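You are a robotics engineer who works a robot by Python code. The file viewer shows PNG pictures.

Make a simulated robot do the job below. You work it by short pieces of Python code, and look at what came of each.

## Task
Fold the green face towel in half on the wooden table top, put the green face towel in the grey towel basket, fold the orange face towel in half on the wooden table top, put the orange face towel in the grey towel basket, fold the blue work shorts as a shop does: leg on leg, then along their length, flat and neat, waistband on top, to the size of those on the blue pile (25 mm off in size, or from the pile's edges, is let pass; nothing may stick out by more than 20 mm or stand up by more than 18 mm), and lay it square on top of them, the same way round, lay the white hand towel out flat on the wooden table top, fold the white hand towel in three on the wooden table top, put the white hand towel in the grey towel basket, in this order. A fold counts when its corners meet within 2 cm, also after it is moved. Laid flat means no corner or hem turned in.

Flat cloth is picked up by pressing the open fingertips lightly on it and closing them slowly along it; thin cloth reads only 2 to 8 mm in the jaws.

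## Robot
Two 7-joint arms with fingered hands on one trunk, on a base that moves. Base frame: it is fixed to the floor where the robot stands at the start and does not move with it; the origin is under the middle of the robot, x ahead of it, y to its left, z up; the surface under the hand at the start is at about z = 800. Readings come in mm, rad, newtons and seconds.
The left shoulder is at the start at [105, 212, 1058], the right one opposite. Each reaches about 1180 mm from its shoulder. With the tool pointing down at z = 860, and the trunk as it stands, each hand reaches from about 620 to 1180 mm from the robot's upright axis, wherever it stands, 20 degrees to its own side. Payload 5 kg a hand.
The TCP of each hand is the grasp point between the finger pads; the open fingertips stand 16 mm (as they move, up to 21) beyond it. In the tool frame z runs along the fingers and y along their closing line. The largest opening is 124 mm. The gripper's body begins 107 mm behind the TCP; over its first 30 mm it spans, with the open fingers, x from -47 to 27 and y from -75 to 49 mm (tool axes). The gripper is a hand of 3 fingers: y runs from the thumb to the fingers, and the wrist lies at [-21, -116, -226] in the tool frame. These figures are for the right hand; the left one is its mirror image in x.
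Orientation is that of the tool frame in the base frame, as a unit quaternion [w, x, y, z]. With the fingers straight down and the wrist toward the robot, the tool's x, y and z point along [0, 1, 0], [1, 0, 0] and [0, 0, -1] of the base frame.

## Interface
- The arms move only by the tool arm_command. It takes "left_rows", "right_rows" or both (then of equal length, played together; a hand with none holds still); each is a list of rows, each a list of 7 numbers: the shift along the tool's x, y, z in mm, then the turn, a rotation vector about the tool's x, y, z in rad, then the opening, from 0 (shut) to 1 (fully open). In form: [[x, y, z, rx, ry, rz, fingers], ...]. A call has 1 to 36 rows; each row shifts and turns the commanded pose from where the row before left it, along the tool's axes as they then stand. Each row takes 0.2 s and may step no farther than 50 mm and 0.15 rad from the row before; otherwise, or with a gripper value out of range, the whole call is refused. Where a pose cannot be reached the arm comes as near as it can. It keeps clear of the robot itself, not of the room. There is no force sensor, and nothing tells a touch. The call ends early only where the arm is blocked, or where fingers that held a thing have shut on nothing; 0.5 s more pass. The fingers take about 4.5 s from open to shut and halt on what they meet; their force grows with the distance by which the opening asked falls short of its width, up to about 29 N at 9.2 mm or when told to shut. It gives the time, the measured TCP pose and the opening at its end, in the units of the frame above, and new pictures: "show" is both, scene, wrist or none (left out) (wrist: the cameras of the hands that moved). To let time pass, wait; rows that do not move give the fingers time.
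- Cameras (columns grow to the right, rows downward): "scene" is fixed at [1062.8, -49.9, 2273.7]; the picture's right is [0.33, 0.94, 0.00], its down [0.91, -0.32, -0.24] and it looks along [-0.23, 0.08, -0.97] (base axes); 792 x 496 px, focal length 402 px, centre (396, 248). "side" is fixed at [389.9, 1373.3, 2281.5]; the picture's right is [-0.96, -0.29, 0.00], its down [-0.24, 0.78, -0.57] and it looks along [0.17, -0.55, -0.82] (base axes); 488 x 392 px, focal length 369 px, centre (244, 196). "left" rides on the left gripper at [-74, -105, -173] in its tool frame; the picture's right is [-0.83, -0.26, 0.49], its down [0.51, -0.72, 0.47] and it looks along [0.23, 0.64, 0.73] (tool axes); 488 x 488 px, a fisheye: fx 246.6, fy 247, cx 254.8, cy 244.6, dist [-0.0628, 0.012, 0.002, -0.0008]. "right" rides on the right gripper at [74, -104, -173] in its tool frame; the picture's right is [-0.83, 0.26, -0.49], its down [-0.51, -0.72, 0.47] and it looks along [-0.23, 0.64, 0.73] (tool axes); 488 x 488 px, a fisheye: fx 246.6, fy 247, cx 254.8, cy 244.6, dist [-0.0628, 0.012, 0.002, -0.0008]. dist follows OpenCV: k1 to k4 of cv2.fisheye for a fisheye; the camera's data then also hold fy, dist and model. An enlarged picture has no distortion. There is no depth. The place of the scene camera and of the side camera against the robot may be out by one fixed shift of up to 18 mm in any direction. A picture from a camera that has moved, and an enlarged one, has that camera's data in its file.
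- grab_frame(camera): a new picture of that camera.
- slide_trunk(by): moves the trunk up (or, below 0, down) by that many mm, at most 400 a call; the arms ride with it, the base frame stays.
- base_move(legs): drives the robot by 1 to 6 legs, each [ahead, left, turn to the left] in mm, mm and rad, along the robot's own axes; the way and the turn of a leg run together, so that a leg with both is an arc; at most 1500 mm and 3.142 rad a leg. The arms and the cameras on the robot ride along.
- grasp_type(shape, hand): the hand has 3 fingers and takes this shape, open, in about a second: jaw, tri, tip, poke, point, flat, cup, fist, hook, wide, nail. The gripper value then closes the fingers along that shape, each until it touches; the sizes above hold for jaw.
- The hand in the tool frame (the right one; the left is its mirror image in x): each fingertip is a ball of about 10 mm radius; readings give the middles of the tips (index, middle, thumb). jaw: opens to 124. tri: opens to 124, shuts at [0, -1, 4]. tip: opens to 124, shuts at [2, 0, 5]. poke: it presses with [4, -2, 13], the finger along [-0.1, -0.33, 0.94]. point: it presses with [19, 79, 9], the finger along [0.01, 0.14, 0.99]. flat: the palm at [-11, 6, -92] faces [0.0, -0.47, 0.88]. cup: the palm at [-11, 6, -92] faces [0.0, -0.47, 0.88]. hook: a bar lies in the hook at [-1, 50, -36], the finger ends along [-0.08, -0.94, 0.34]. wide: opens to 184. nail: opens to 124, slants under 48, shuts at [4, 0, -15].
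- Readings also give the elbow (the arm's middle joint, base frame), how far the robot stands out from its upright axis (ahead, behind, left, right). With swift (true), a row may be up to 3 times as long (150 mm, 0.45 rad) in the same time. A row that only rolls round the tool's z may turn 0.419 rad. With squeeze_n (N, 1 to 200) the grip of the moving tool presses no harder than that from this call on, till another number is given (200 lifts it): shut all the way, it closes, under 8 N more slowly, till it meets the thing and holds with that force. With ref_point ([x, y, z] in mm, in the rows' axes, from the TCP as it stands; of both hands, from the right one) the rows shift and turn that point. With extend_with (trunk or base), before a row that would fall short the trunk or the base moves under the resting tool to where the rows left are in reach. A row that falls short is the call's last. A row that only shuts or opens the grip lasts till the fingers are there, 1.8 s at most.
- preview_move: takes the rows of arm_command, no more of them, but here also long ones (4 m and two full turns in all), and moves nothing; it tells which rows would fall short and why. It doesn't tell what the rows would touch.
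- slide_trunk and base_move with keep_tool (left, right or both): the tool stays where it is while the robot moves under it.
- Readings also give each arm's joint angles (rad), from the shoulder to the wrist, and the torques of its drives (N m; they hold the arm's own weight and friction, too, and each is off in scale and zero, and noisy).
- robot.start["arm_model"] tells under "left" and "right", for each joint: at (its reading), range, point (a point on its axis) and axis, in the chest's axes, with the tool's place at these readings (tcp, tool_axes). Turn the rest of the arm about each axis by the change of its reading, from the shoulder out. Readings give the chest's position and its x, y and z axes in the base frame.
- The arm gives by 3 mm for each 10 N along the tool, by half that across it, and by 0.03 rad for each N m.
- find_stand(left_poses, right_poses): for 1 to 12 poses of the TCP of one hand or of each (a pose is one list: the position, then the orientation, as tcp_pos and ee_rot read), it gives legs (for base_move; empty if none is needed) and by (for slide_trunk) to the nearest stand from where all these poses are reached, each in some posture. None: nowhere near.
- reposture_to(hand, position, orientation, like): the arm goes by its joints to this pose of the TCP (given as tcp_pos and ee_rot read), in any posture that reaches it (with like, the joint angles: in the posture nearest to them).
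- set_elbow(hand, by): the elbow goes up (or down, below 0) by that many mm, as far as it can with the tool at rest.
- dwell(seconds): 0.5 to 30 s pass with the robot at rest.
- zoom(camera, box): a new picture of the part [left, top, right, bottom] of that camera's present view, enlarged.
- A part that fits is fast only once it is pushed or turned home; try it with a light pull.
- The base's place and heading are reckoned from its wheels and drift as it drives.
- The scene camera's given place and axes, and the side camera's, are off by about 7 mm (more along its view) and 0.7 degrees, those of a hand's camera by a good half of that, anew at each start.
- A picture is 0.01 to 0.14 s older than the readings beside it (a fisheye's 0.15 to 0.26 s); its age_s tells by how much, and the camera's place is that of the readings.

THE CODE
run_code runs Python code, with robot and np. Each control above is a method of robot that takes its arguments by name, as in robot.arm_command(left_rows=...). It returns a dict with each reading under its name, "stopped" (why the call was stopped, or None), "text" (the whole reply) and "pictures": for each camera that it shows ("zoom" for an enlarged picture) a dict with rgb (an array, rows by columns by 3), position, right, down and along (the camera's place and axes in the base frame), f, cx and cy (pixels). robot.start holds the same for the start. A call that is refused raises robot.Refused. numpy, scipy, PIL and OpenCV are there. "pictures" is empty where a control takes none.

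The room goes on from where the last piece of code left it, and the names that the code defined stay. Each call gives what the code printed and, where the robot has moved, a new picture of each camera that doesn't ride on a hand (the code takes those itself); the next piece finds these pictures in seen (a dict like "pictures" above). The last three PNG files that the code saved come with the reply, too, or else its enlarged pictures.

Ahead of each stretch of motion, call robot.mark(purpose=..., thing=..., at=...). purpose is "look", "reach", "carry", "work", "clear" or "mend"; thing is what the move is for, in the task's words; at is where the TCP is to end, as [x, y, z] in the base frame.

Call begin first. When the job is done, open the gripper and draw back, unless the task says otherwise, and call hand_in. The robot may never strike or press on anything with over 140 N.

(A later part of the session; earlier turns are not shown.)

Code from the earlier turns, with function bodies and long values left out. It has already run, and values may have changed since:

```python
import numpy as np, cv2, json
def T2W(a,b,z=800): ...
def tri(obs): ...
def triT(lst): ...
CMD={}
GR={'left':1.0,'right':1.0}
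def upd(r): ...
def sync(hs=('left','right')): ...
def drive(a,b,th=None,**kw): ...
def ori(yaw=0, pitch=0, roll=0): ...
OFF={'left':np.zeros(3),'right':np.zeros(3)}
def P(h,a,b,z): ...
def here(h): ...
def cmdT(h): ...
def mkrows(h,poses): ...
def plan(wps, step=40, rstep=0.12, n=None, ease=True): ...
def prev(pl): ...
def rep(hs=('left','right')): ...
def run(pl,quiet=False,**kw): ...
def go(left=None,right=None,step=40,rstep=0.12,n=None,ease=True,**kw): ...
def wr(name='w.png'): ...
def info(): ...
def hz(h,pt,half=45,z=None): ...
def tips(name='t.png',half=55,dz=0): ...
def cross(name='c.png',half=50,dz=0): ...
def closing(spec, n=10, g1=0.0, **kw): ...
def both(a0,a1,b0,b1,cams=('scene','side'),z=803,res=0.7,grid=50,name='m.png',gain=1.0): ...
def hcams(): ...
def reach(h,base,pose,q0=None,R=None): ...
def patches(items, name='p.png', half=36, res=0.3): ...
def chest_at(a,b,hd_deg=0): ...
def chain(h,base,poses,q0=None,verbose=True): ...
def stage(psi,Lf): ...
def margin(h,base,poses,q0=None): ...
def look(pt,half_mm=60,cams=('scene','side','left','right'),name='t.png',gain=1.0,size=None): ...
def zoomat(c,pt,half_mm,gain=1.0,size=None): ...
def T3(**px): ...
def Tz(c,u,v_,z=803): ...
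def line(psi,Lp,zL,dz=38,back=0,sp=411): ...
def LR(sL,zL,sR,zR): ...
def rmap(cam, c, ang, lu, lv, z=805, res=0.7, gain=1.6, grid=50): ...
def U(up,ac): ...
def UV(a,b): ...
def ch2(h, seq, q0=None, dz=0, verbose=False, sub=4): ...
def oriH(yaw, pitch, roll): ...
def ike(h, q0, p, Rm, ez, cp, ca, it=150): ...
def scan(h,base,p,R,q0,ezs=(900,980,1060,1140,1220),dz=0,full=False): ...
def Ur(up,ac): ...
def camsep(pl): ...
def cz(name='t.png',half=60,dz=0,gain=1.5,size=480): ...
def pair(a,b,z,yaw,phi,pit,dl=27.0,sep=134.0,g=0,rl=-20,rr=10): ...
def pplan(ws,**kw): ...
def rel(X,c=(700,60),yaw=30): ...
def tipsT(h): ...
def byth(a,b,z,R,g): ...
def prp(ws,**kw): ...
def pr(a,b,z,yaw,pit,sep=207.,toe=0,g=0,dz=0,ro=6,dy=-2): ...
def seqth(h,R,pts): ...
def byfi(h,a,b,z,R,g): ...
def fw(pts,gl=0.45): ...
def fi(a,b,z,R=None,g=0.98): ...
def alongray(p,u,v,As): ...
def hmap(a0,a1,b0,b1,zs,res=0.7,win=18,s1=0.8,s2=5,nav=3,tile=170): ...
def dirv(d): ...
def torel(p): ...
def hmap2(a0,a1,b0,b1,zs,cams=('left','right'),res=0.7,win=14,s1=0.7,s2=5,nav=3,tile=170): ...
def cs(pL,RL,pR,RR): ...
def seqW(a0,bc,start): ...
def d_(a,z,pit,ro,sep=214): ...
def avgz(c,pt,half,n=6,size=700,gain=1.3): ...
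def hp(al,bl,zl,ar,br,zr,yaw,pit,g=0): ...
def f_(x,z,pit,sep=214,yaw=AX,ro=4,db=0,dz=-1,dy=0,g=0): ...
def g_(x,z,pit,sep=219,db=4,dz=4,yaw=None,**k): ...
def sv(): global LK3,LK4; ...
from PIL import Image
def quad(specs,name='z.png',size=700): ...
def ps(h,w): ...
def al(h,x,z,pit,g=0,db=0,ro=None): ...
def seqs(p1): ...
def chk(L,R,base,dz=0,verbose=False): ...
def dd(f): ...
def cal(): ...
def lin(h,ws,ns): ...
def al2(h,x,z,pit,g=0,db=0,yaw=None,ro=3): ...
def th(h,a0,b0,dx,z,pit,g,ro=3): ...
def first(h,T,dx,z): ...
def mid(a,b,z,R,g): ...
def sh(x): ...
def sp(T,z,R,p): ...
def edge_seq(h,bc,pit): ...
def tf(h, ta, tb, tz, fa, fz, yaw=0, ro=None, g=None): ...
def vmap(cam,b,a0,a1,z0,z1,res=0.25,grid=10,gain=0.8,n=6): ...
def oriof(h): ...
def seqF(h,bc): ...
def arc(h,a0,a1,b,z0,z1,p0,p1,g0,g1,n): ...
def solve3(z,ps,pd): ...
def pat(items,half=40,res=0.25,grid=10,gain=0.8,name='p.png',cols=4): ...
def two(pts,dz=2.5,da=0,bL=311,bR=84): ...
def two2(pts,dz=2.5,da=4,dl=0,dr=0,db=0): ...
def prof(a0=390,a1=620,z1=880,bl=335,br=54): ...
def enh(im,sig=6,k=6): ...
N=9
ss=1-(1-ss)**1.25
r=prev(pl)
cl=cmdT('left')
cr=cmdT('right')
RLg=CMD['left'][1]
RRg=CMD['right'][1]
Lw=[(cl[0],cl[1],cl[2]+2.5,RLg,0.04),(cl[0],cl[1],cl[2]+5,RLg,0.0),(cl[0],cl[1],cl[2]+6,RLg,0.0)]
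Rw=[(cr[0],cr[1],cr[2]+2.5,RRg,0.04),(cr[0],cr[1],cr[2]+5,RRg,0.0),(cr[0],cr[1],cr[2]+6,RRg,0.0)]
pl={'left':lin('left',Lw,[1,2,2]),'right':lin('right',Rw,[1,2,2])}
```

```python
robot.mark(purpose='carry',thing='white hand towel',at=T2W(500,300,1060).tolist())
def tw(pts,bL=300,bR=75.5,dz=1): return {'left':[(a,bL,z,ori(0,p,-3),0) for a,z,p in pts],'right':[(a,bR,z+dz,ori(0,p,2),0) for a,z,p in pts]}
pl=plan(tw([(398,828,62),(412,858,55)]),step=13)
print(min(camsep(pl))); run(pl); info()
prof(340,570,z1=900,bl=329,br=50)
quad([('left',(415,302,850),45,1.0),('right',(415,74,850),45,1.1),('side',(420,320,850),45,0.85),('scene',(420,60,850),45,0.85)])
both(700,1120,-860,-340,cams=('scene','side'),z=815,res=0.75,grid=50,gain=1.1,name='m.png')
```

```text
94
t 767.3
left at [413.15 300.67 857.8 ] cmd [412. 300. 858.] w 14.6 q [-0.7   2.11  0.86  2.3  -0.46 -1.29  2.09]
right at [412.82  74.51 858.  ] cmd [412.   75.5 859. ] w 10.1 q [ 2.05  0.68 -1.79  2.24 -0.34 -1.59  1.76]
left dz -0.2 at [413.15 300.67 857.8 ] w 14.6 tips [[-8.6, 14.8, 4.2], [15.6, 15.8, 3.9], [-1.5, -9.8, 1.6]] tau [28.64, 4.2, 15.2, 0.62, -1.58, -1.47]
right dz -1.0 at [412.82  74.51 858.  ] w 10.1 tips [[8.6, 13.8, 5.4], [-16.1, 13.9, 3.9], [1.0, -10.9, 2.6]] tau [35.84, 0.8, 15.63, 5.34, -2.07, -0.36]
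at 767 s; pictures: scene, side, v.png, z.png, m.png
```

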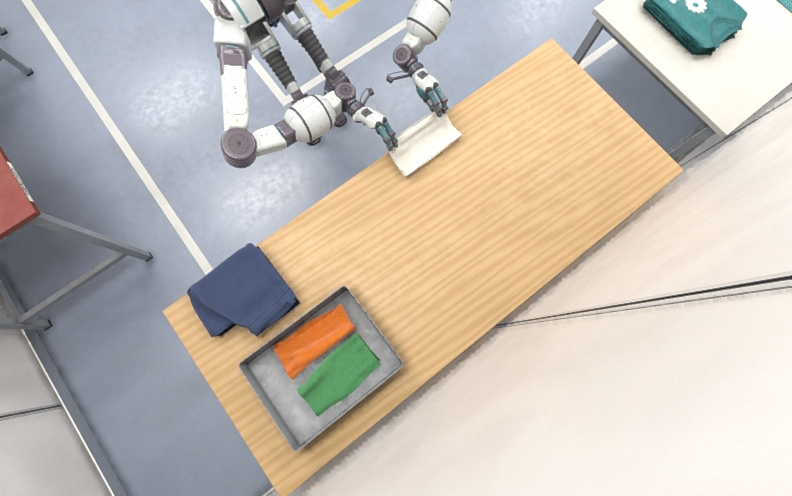

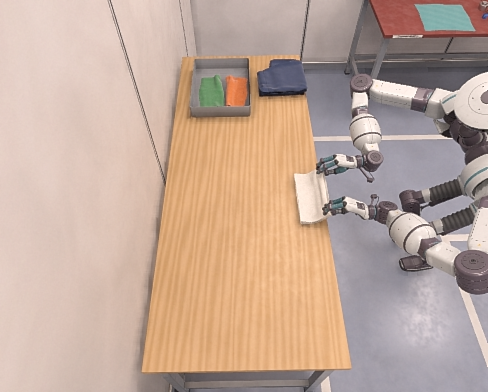

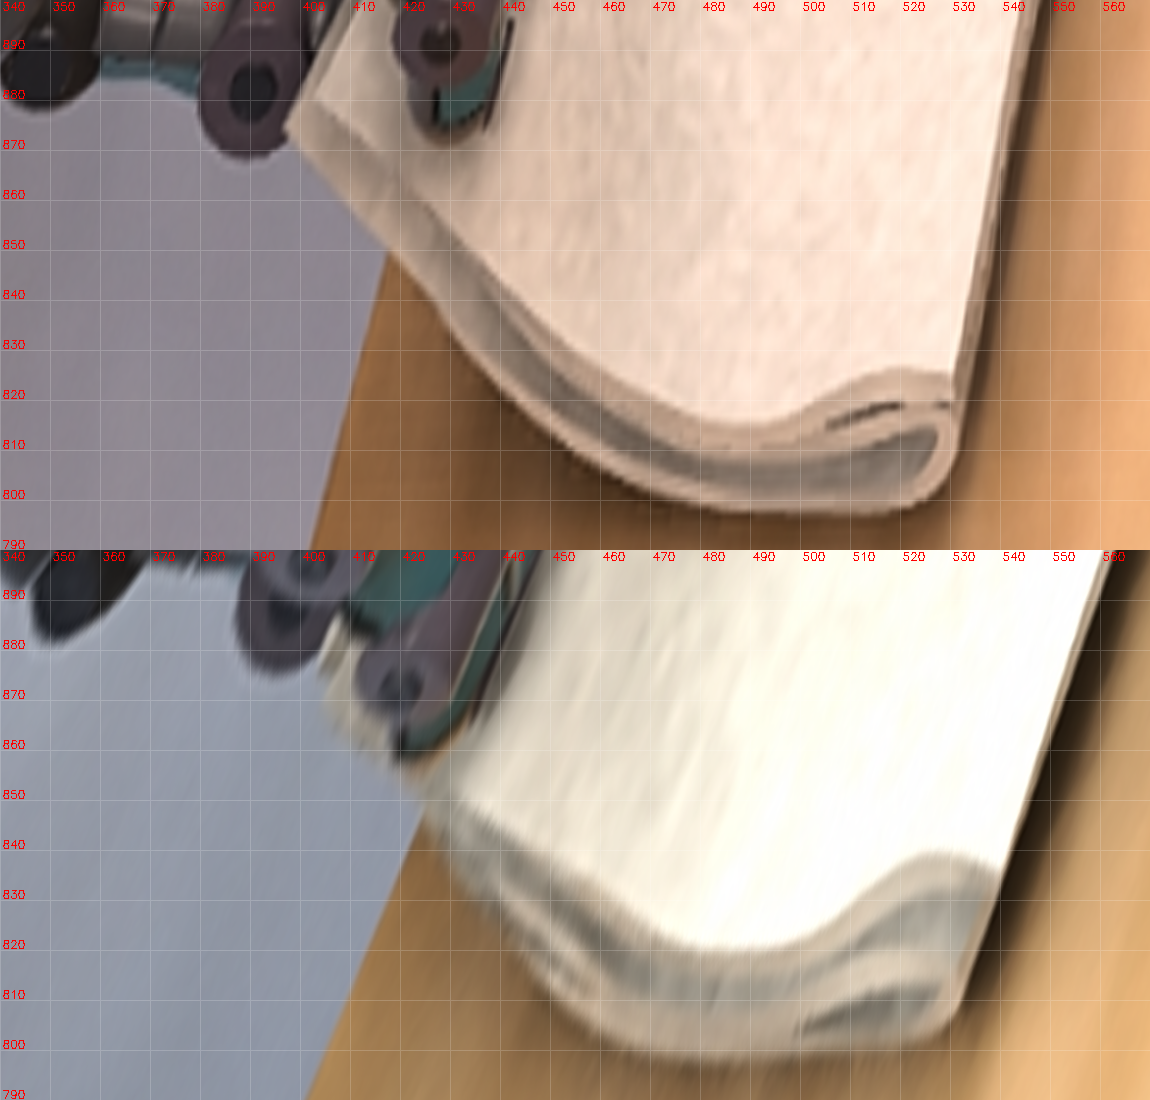

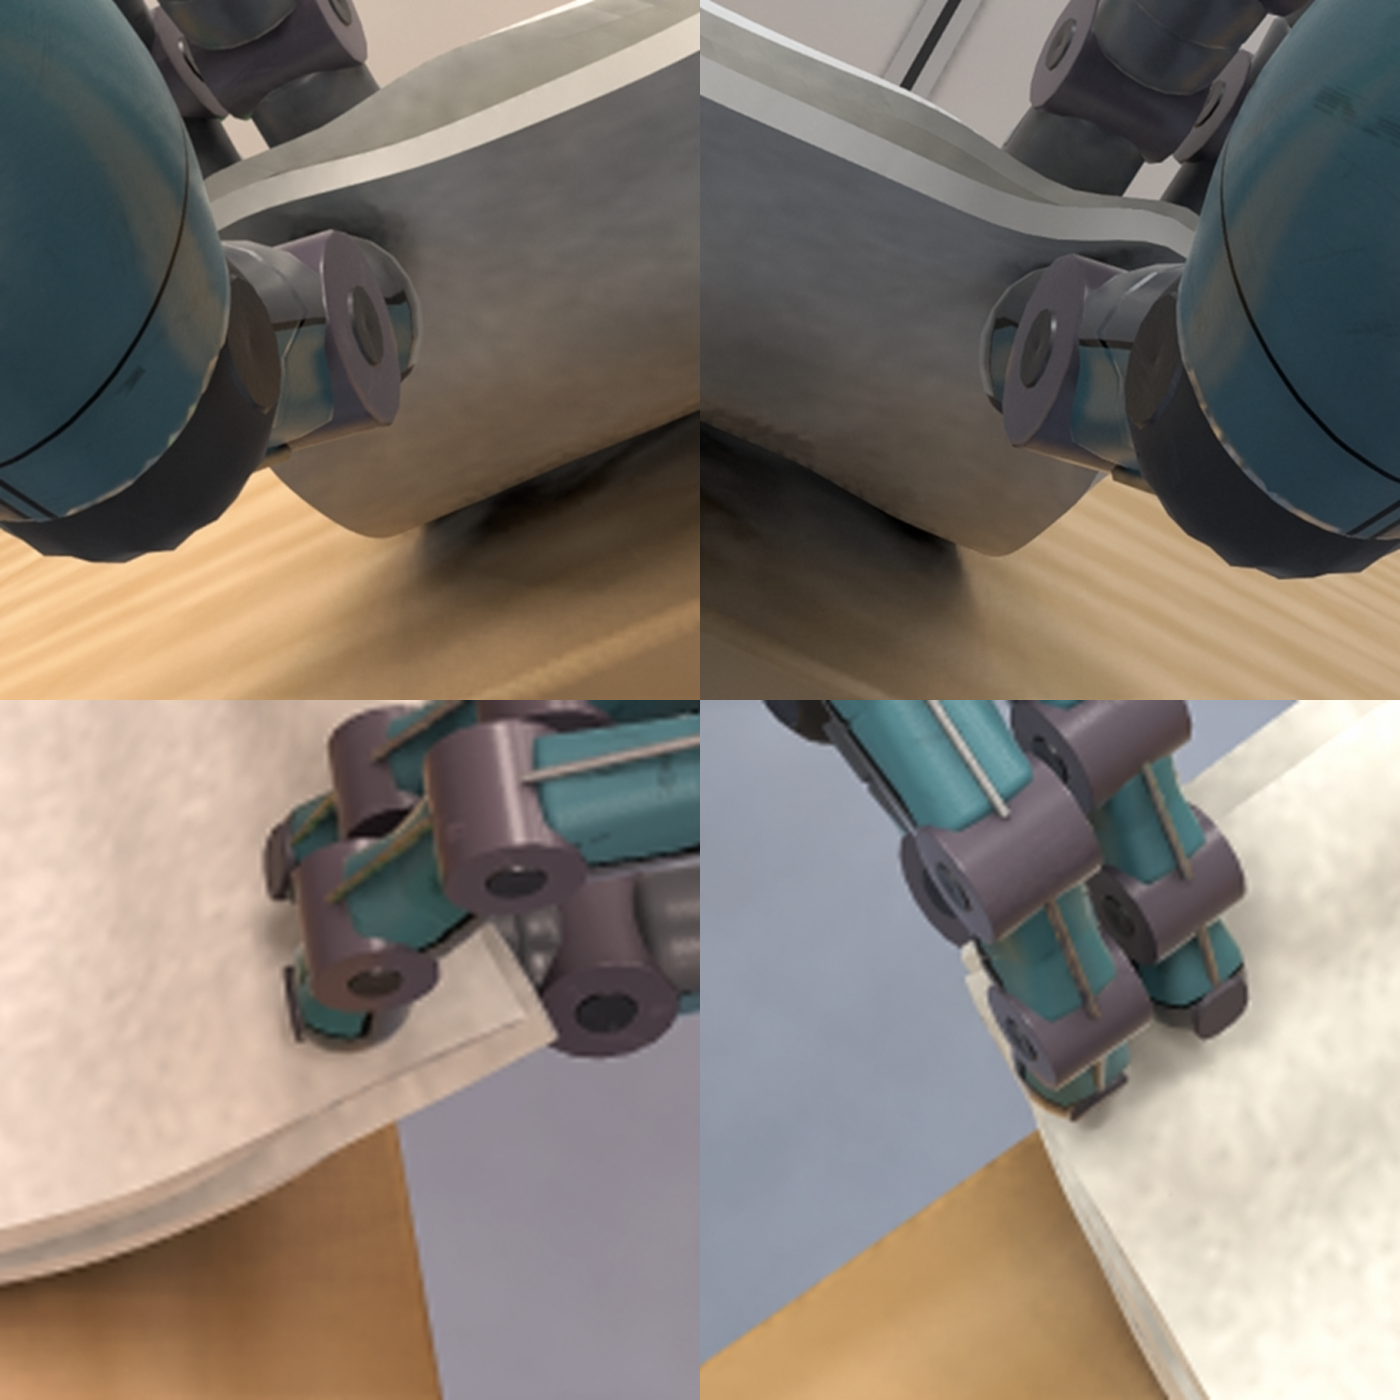

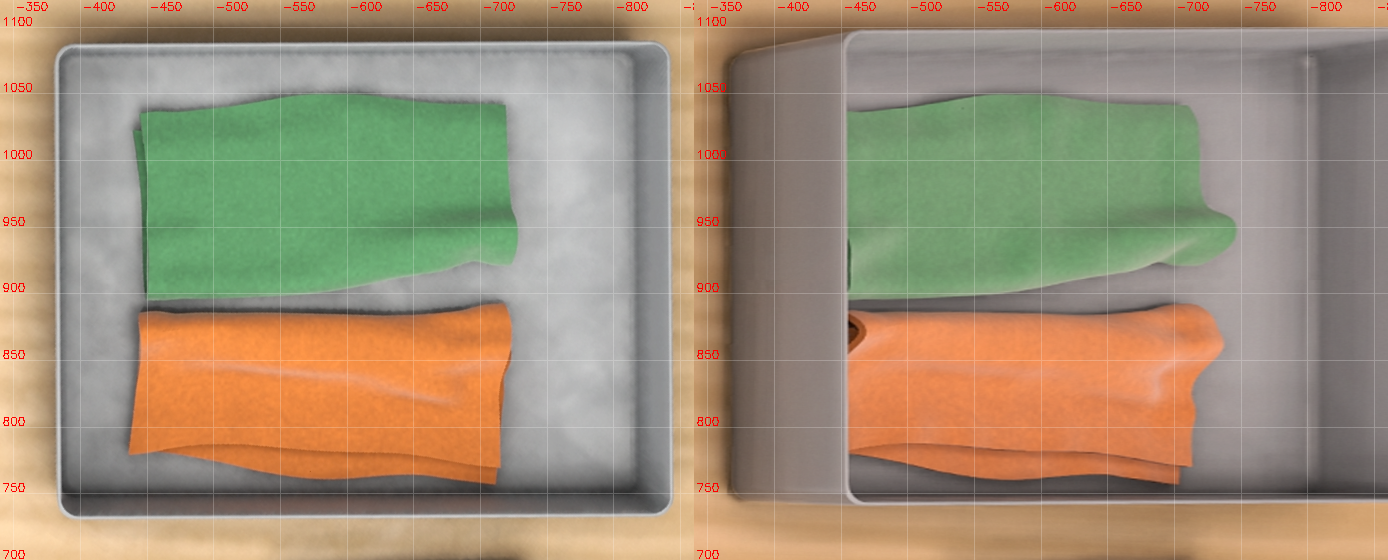

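```python
pl=plan(tw([(436,895,51),(474,942,47),(492,1000,45),(495,1060,45)]),step=18)
print(min(camsep(pl))); r=prev(pl)
if 'every row is in reach' in r['text']:
    run(pl); info()
    quad([('side',(515,320,1000),110,0.85),('scene',(515,60,1000),110,0.85),('left',(510,200,1000),170,1.0),('right',(510,200,1000),170,1.1)])
    Image.fromarray(np.hstack([vmap('side',328,460,580,900,1100,res=0.22,n=4),vmap('scene',50,460,580,900,1100,res=0.22,n=4)])).save('v.png')
def seqB(h,bc):
    s=1 if h=='left' else -1
    b=bc+s*112; ro=-3 if h=='left' else 2
    return [(905,b,1060,ori(0,45,ro)),(1030,b,1000,ori(0,50,ro)),(1030,b,950,ori(0,55,ro)),(970,b,895,ori(0,50,ro)),(910,b,850,ori(0,38,ro)),(870,b,880,ori(0,25,ro)),(850,b,1000,ori(0,20,ro)),(760,b,1050,ori(0,20,ro))]
for ba in (0,30,55):
    for bb in (-720,-700,-660,-620):
        print(ba,bb,chk(seqB('left',-580),seqB('right',-580),(ba,bb,0)))
```

```text
94
16 rows: every row is in reach
left fingertips at the last pose, as now bent (base frame): [[390.0, 408.0, 1068.0], [384.0, 431.0, 1068.0], [369.0, 410.0, 1052.0]]
right fingertips at the last pose, as now bent (base frame): [[454.0, 207.0, 1072.0], [462.0, 184.0, 1072.0], [438.0, 194.0, 1056.0]]
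t 770.9
left at [ 495.33  300.45 1059.6 ] cmd [ 495.  300. 1060.] w 11.3 q [-0.26  2.17  0.97  2.14  0.29 -0.96  1.78]
right at [ 495.75   74.38 1060.4 ] cmd [ 495.    75.5 1061. ] w 6.3 q [ 2.37  0.67 -1.54  2.07  0.3  -1.4   1.52]
left dz -0.4 at [ 495.33  300.45 1059.6 ] w 11.3 tips [[-8.4, 13.7, 4.0], [15.2, 14.9, 3.7], [-1.5, -10.7, 2.0]] tau [30.17, 11.35, 17.29, -8.31, -1.54, -0.55]
right dz -0.6 at [ 495.75   74.38 1060.4 ] w 6.3 tips [[7.8, 13.2, 6.2], [-14.7, 13.6, 4.6], [1.1, -11.9, 3.0]] tau [39.74, -1.03, 16.82, -2.11, -2.09, -0.15]
0 -720 [np.float64(0.25), np.float64(0.46)]
0 -700 [np.float64(0.23), np.float64(0.45)]
0 -660 [np.float64(0.18), np.float64(0.42)]
0 -620 [np.float64(0.13), np.float64(0.39)]
30 -720 [np.float64(0.29), np.float64(0.4)]
30 -700 [np.float64(0.26), np.float64(0.38)]
30 -660 [np.float64(0.21), np.float64(0.35)]
30 -620 [np.float64(0.16), np.float64(0.32)]
55 -720 [np.float64(0.24), np.float64(0.35)]
55 -700 [np.float64(0.24), np.float64(0.33)]
55 -660 [np.float64(0.23), np.float64(0.29)]
55 -620 [np.float64(0.19), np.float64(0.26)]
at 771 s; pictures: scene, side, z.png, v.png
```

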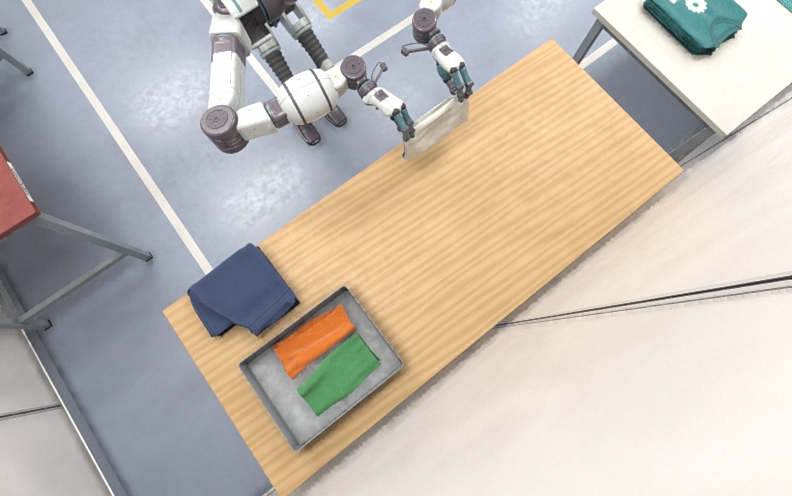

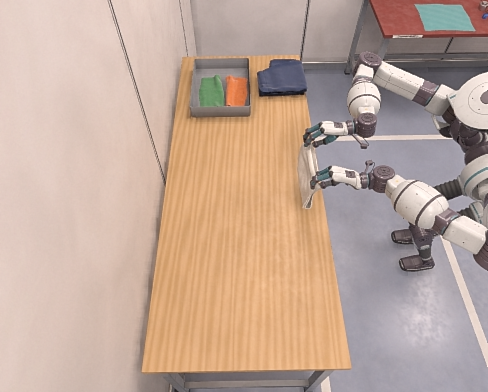

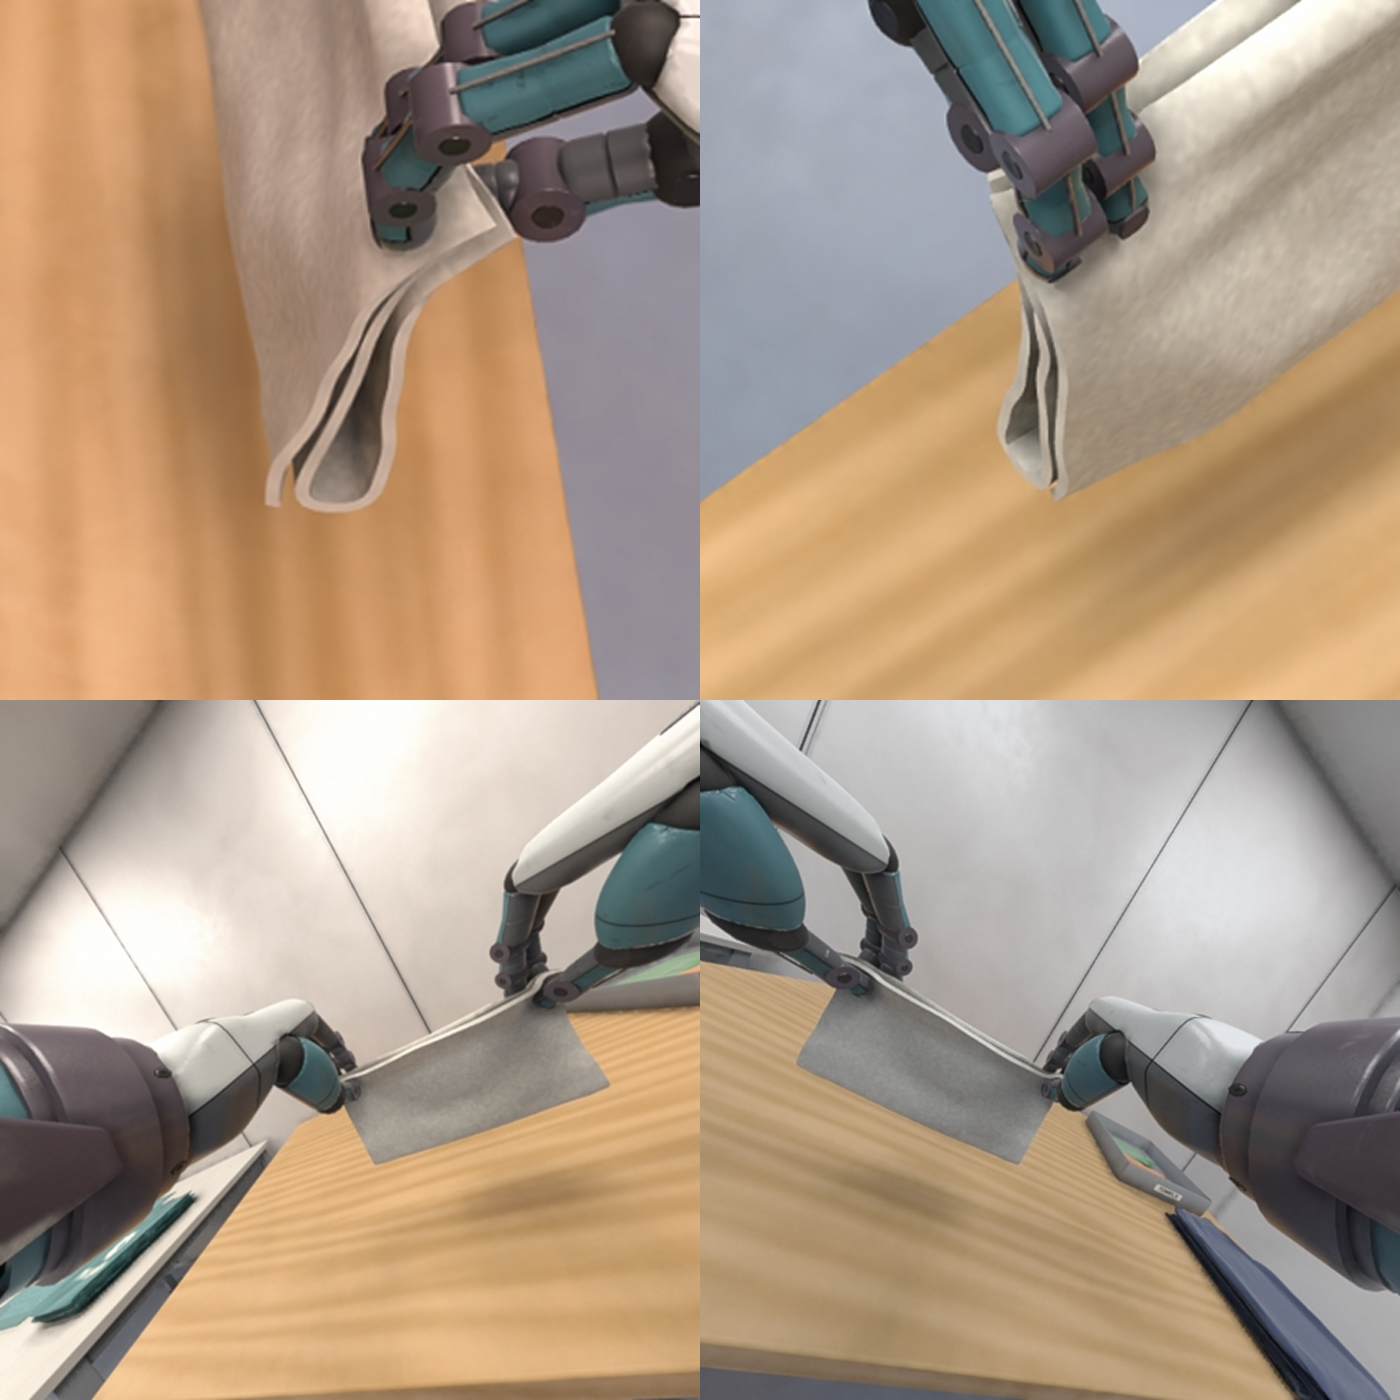

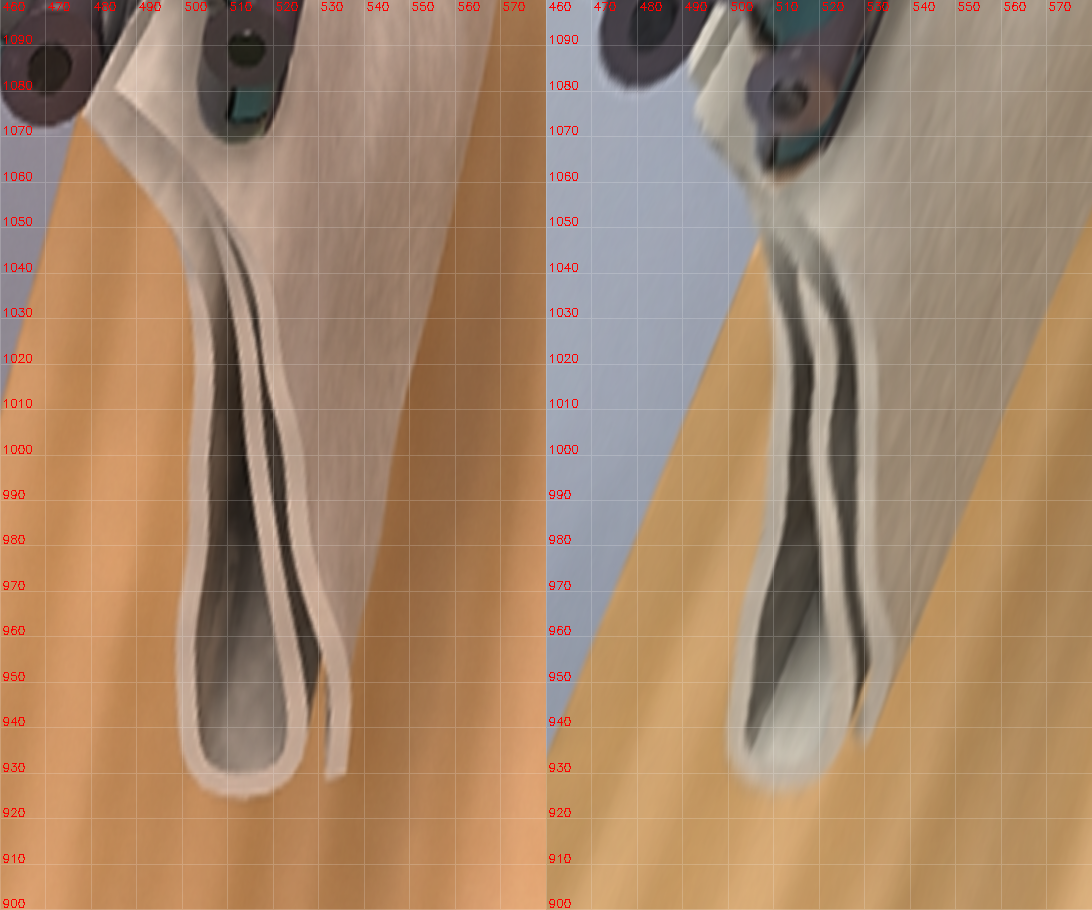

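```python
robot.mark(purpose='carry',thing='white hand towel',at=T2W(885,-470,1060).tolist())
r=drive(30,-700)
print(tipsT('left'),tipsT('right')); info(); cal()
quad([('scene',(905,-445,1000),110,0.85),('scene',(905,-715,1000),110,0.85),('left',(950,-580,880),260,1.0),('right',(950,-580,880),260,1.1)])
```

```text
base [  38.71 -706.38] 1.1565367827255886 None
[[ 907.5 -479.7 1066.9]
 [ 908.7 -456.1 1067.1]
 [ 889.1 -472.9 1050.7]] [[ 910.  -689.3 1064.8]
 [ 909.9 -711.8 1065.7]
 [ 890.2 -696.2 1049.2]]
left dz 0.0 at [ 895.21 -471.21 1059.7 ] w 11.3 tips [[-8.4, 13.7, 4.0], [15.2, 14.9, 3.7], [-1.5, -10.7, 2.0]] tau [31.0, 10.82, 17.67, -8.85, -1.51, -0.44]
right dz 0.0 at [ 896.55 -697.36 1059.7 ] w 6.2 tips [[7.8, 13.2, 6.2], [-14.7, 13.6, 4.6], [1.1, -11.9, 3.0]] tau [39.38, -1.27, 18.95, -2.1, -2.13, 0.02]
at 779 s; pictures: scene, side, p.png, z.png
```

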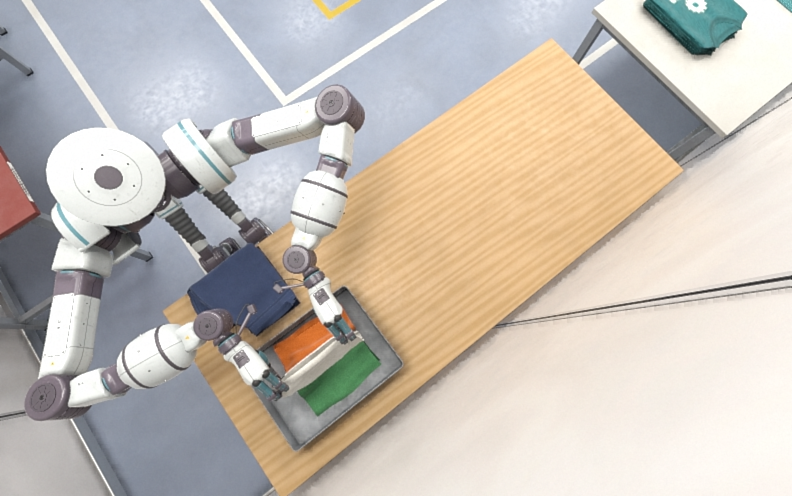

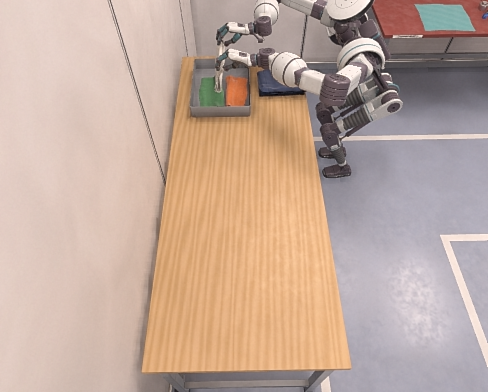

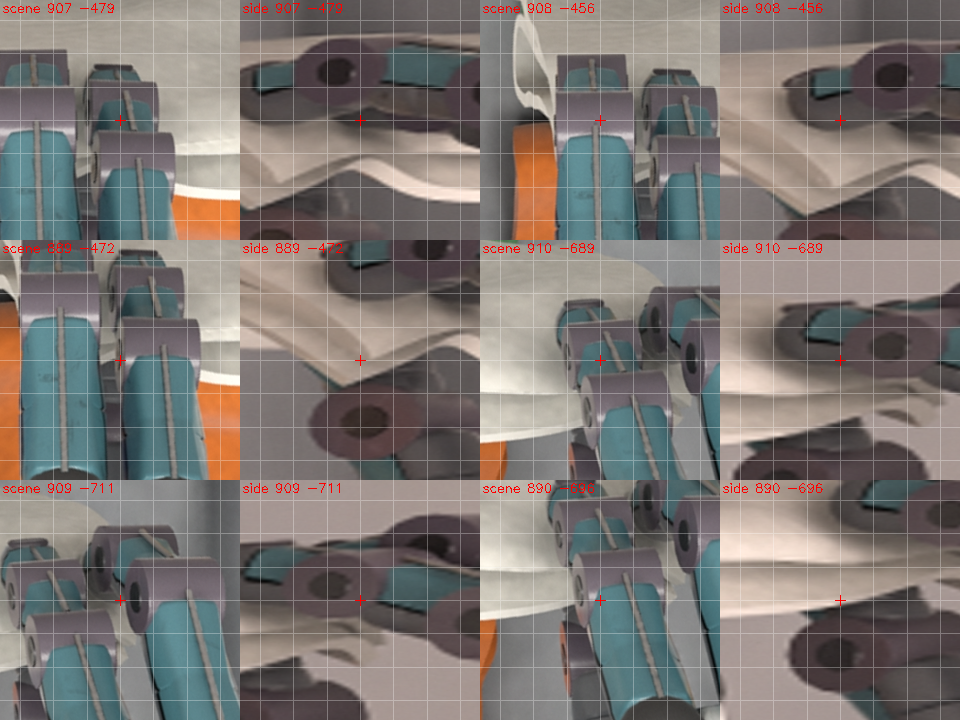

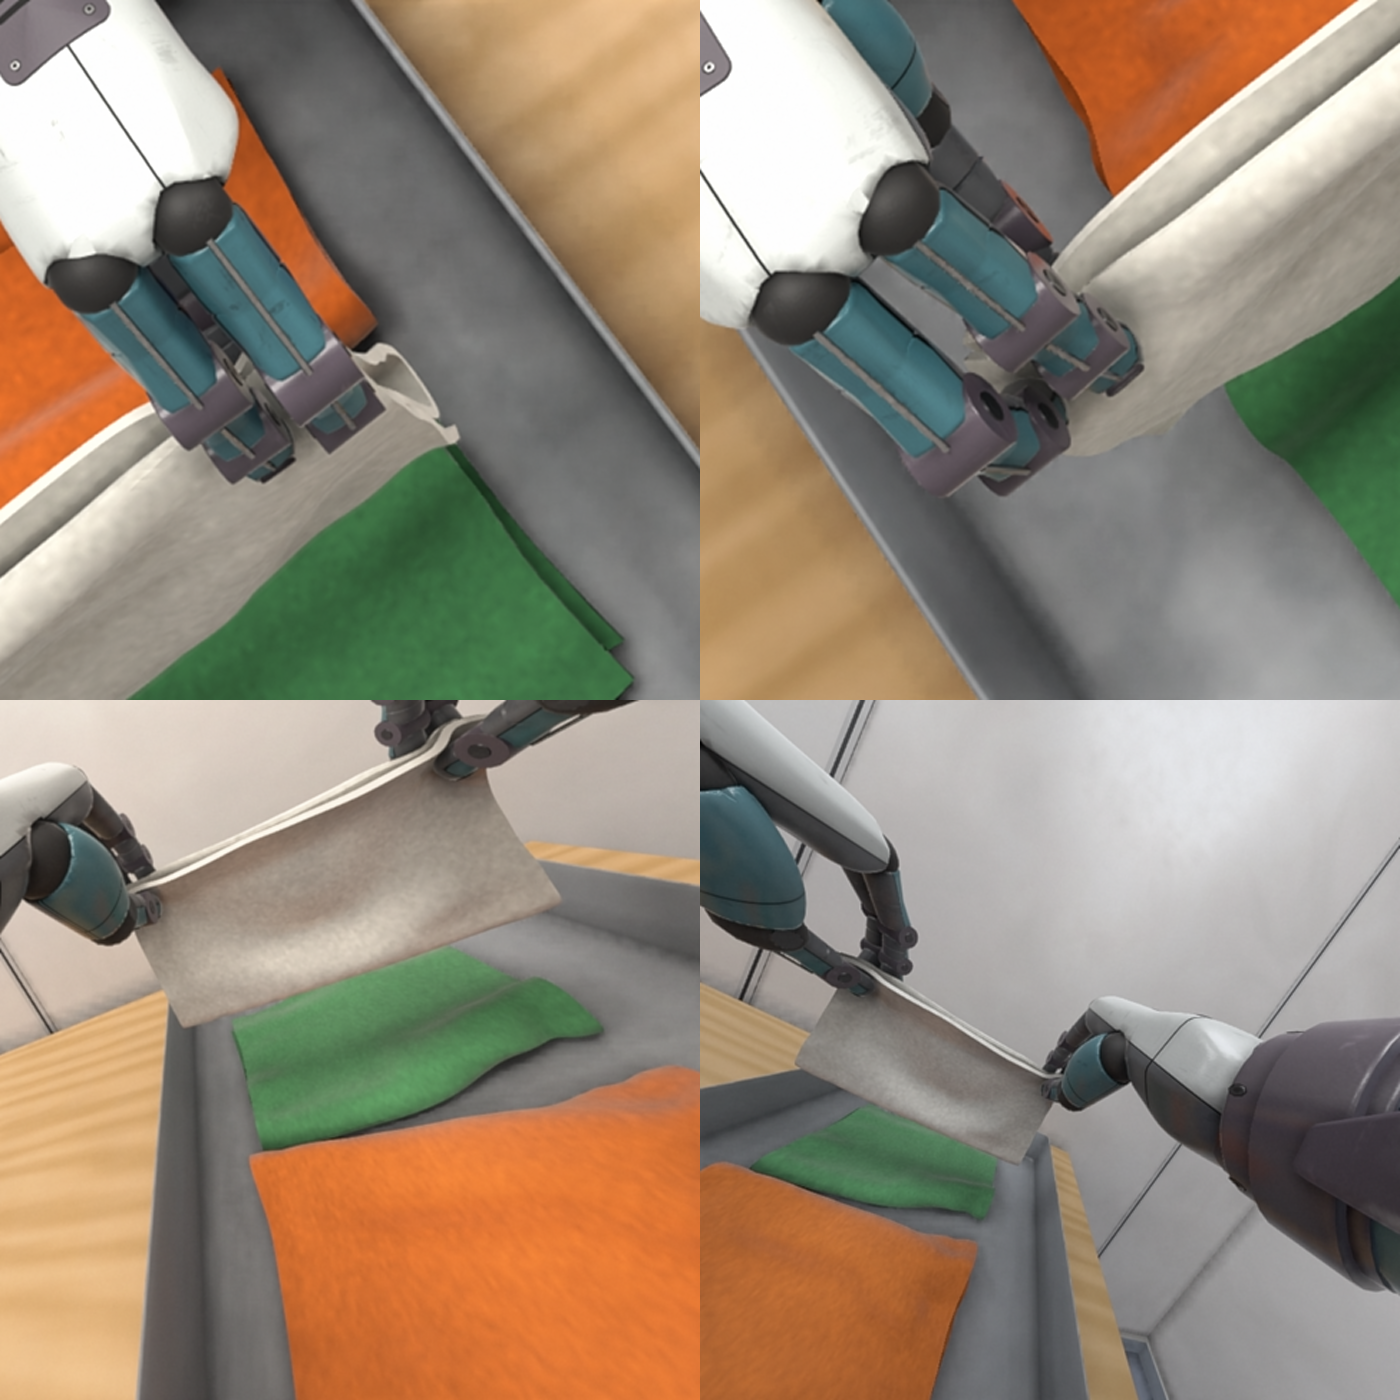

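```python
OFF['left']=OFF['left']+[6.5,2,0]; OFF['right']=OFF['right']+[7.5,2,0]
print(cmdT('left'),cmdT('right'),oriof('left'),oriof('right'))
robot.mark(purpose='carry',thing='white hand towel',at=T2W(915,-466,858).tolist())
def tb(pts,bL=-465,bR=-690.5,dz=1,da=0): return {'left':[(a,bL,z,ori(0,p,-3),0) for a,z,p in pts],'right':[(a+da,bR,z+dz,ori(0,p,2),0) for a,z,p in pts]}
A=1040; z0=814
pl=plan(tb([(990,1035,48),(A-4,z0+165,52),(A-6,z0+146,52)]),step=22)
print(min(camsep(pl))); r=prev(pl)
if 'every row is in reach' in r['text']:
    run(pl); info()
    quad([('scene',(1045,-445,850),80,0.9),('scene',(1045,-715,850),80,0.9),('left',(1045,-580,850),190,1.0),('right',(1045,-580,850),190,1.1)])
    both(860,1110,-780,-380,cams=('scene','side'),z=820,res=0.55,grid=20,gain=0.9,name='m.png')
```

```text
[ 901.71 -469.21 1059.7 ] [ 904.05 -695.36 1059.7 ] [ 0.7 45.3 -2.1] [ 0.3 45.   1.4]
95
11 rows: every row is in reach
left fingertips at the last pose, as now bent (base frame): [[1124.0, -167.0, 969.0], [1118.0, -143.0, 969.0], [1106.0, -164.0, 950.0]]
right fingertips at the last pose, as now bent (base frame): [[1188.0, -366.0, 973.0], [1194.0, -389.0, 974.0], [1173.0, -379.0, 955.0]]
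t 782.1
left at [1033.67 -464.65  959.9 ] cmd [1034. -465.  960.] w 11.3 q [-0.6   2.31  1.03  1.8  -0.13 -0.87  2.04]
right at [1033.34 -690.28  961.1 ] cmd [1034.  -690.5  961. ] w 5.7 q [ 2.2   0.57 -1.62  1.75 -0.04 -1.17  1.65]
left dz -0.1 at [1033.67 -464.65  959.9 ] w 11.3 tips [[-8.4, 13.7, 4.0], [15.2, 14.9, 3.7], [-1.5, -10.7, 2.0]] tau [39.58, 5.42, 18.95, -6.21, -1.14, -1.16]
right dz 0.1 at [1033.34 -690.28  961.1 ] w 5.7 tips [[7.8, 13.2, 6.2], [-14.7, 13.6, 4.6], [0.8, -10.6, 3.6]] tau [45.1, 0.27, 18.97, -0.26, -1.97, -0.12]
at 782 s; pictures: scene, side, z.png, m.png
```

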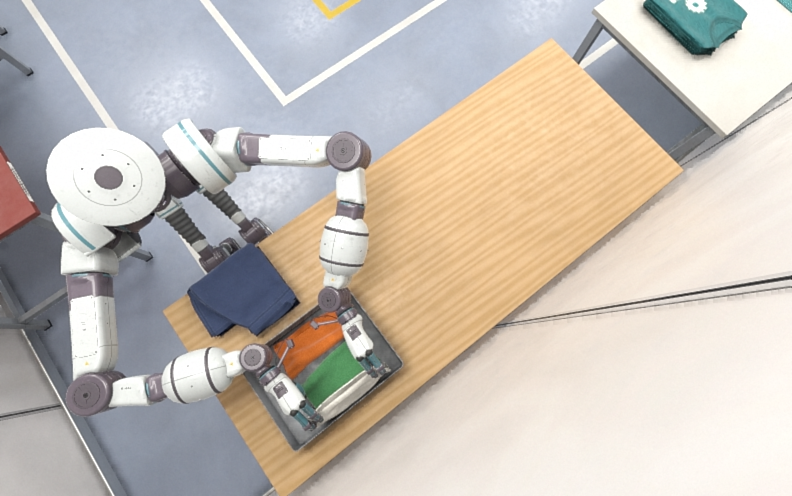

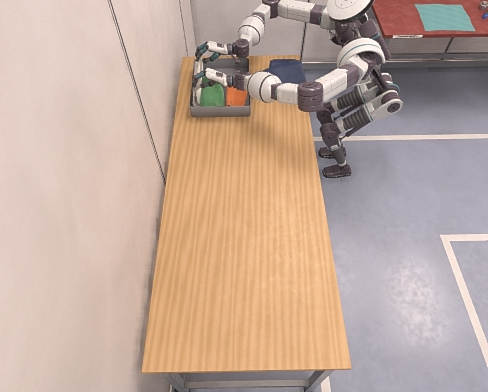

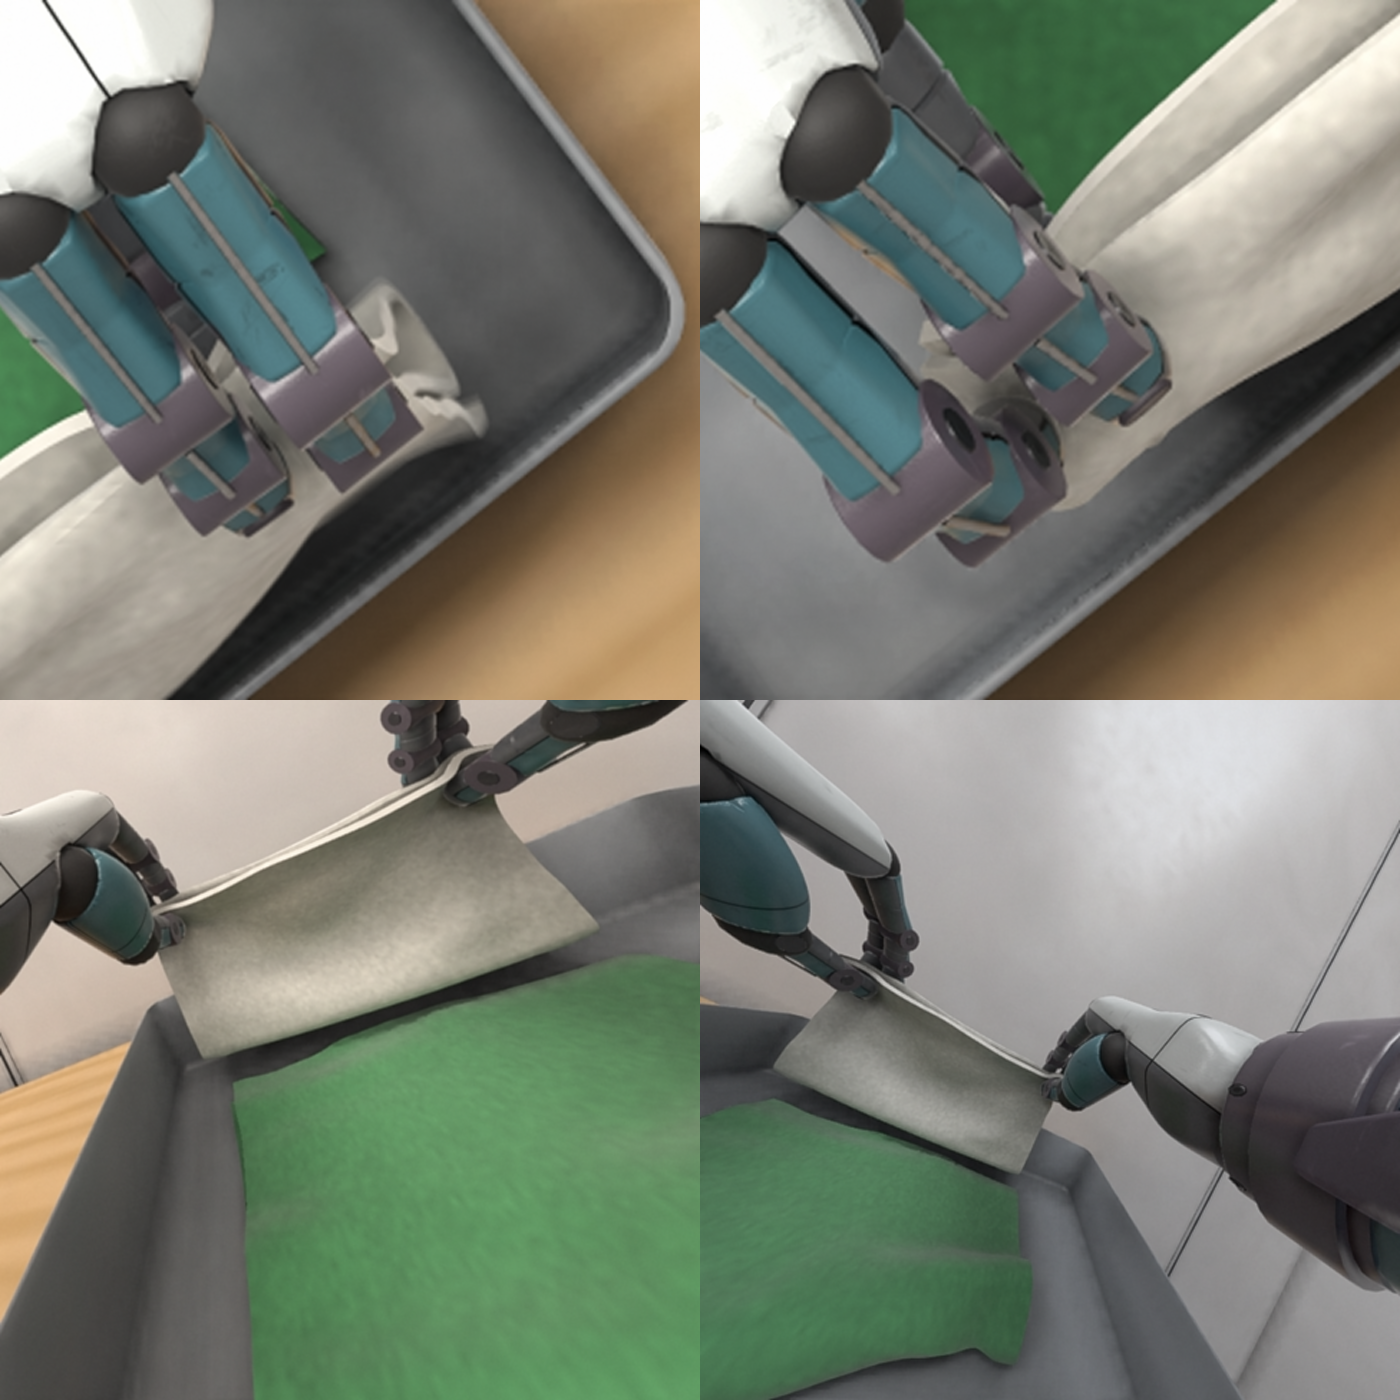

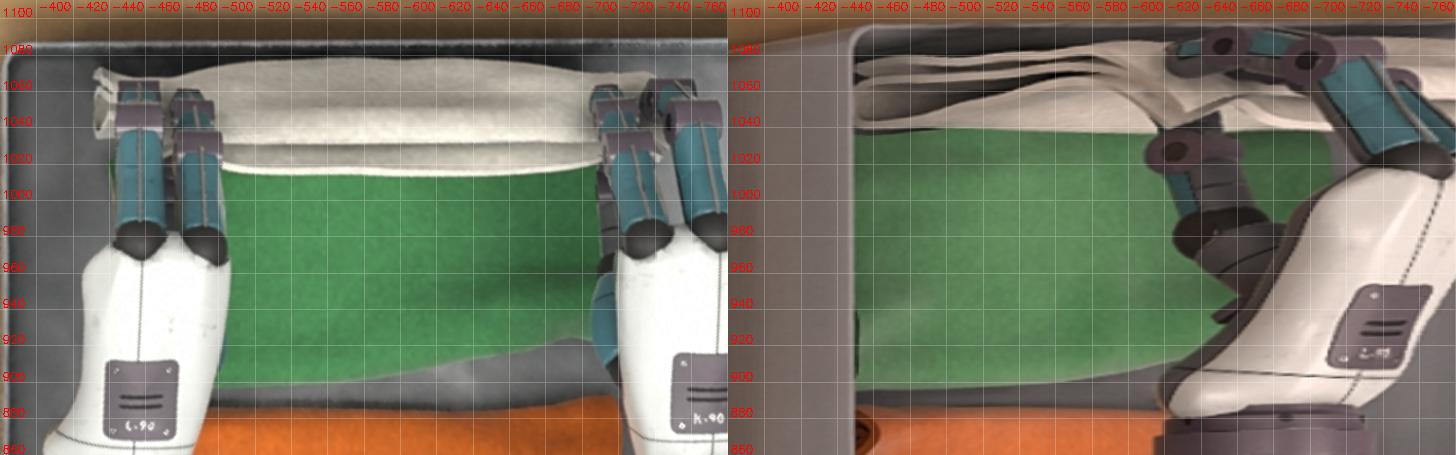

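```python
A=1032
pl=plan(tb([(A-9,z0+137,52),(A-25,z0+130,52),(A-55,z0+117,50),(A-85,z0+95,45)],bL=-471,bR=-696.5),step=11)
print(min(camsep(pl))); r=prev(pl)
if 'every row is in reach' in r['text']:
    run(pl); info()
    quad([('scene',(1000,-445,840),60,0.9),('scene',(1000,-715,840),60,0.9),('left',(980,-580,850),190,1.0),('right',(980,-580,850),190,1.1)])
    both(860,1110,-780,-380,cams=('scene','side'),z=825,res=0.55,grid=20,gain=0.9,name='m.png')
```

```text
95
12 rows: every row is in reach
left fingertips at the last pose, as now bent (base frame): [[1044.0, -198.0, 917.0], [1038.0, -174.0, 916.0], [1023.0, -196.0, 900.0]]
right fingertips at the last pose, as now bent (base frame): [[1107.0, -398.0, 920.0], [1114.0, -421.0, 921.0], [1092.0, -411.0, 905.0]]
t 785.3
left at [ 946.76 -469.87  908.5 ] cmd [ 947. -471.  909.] w 11.2 q [-0.58  2.22  0.98  2.02 -0.04 -0.96  1.97]
right at [ 946.59 -695.34  909.6 ] cmd [ 947.  -696.5  910. ] w 5.6 q [ 2.15  0.64 -1.63  1.97  0.03 -1.31  1.63]
left dz -0.5 at [ 946.76 -469.87  908.5 ] w 11.2 tips [[-8.4, 13.7, 4.0], [15.2, 14.9, 3.7], [-1.5, -10.7, 2.0]] tau [34.74, 6.49, 17.96, -5.14, -1.31, -0.76]
right dz -0.4 at [ 946.59 -695.34  909.6 ] w 5.6 tips [[7.8, 13.2, 6.2], [-14.7, 11.6, 4.2], [0.9, -12.1, 2.5]] tau [41.3, 0.84, 18.16, -0.3, -1.92, -0.01]
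at 785 s; pictures: scene, side, z.png, m.png
```

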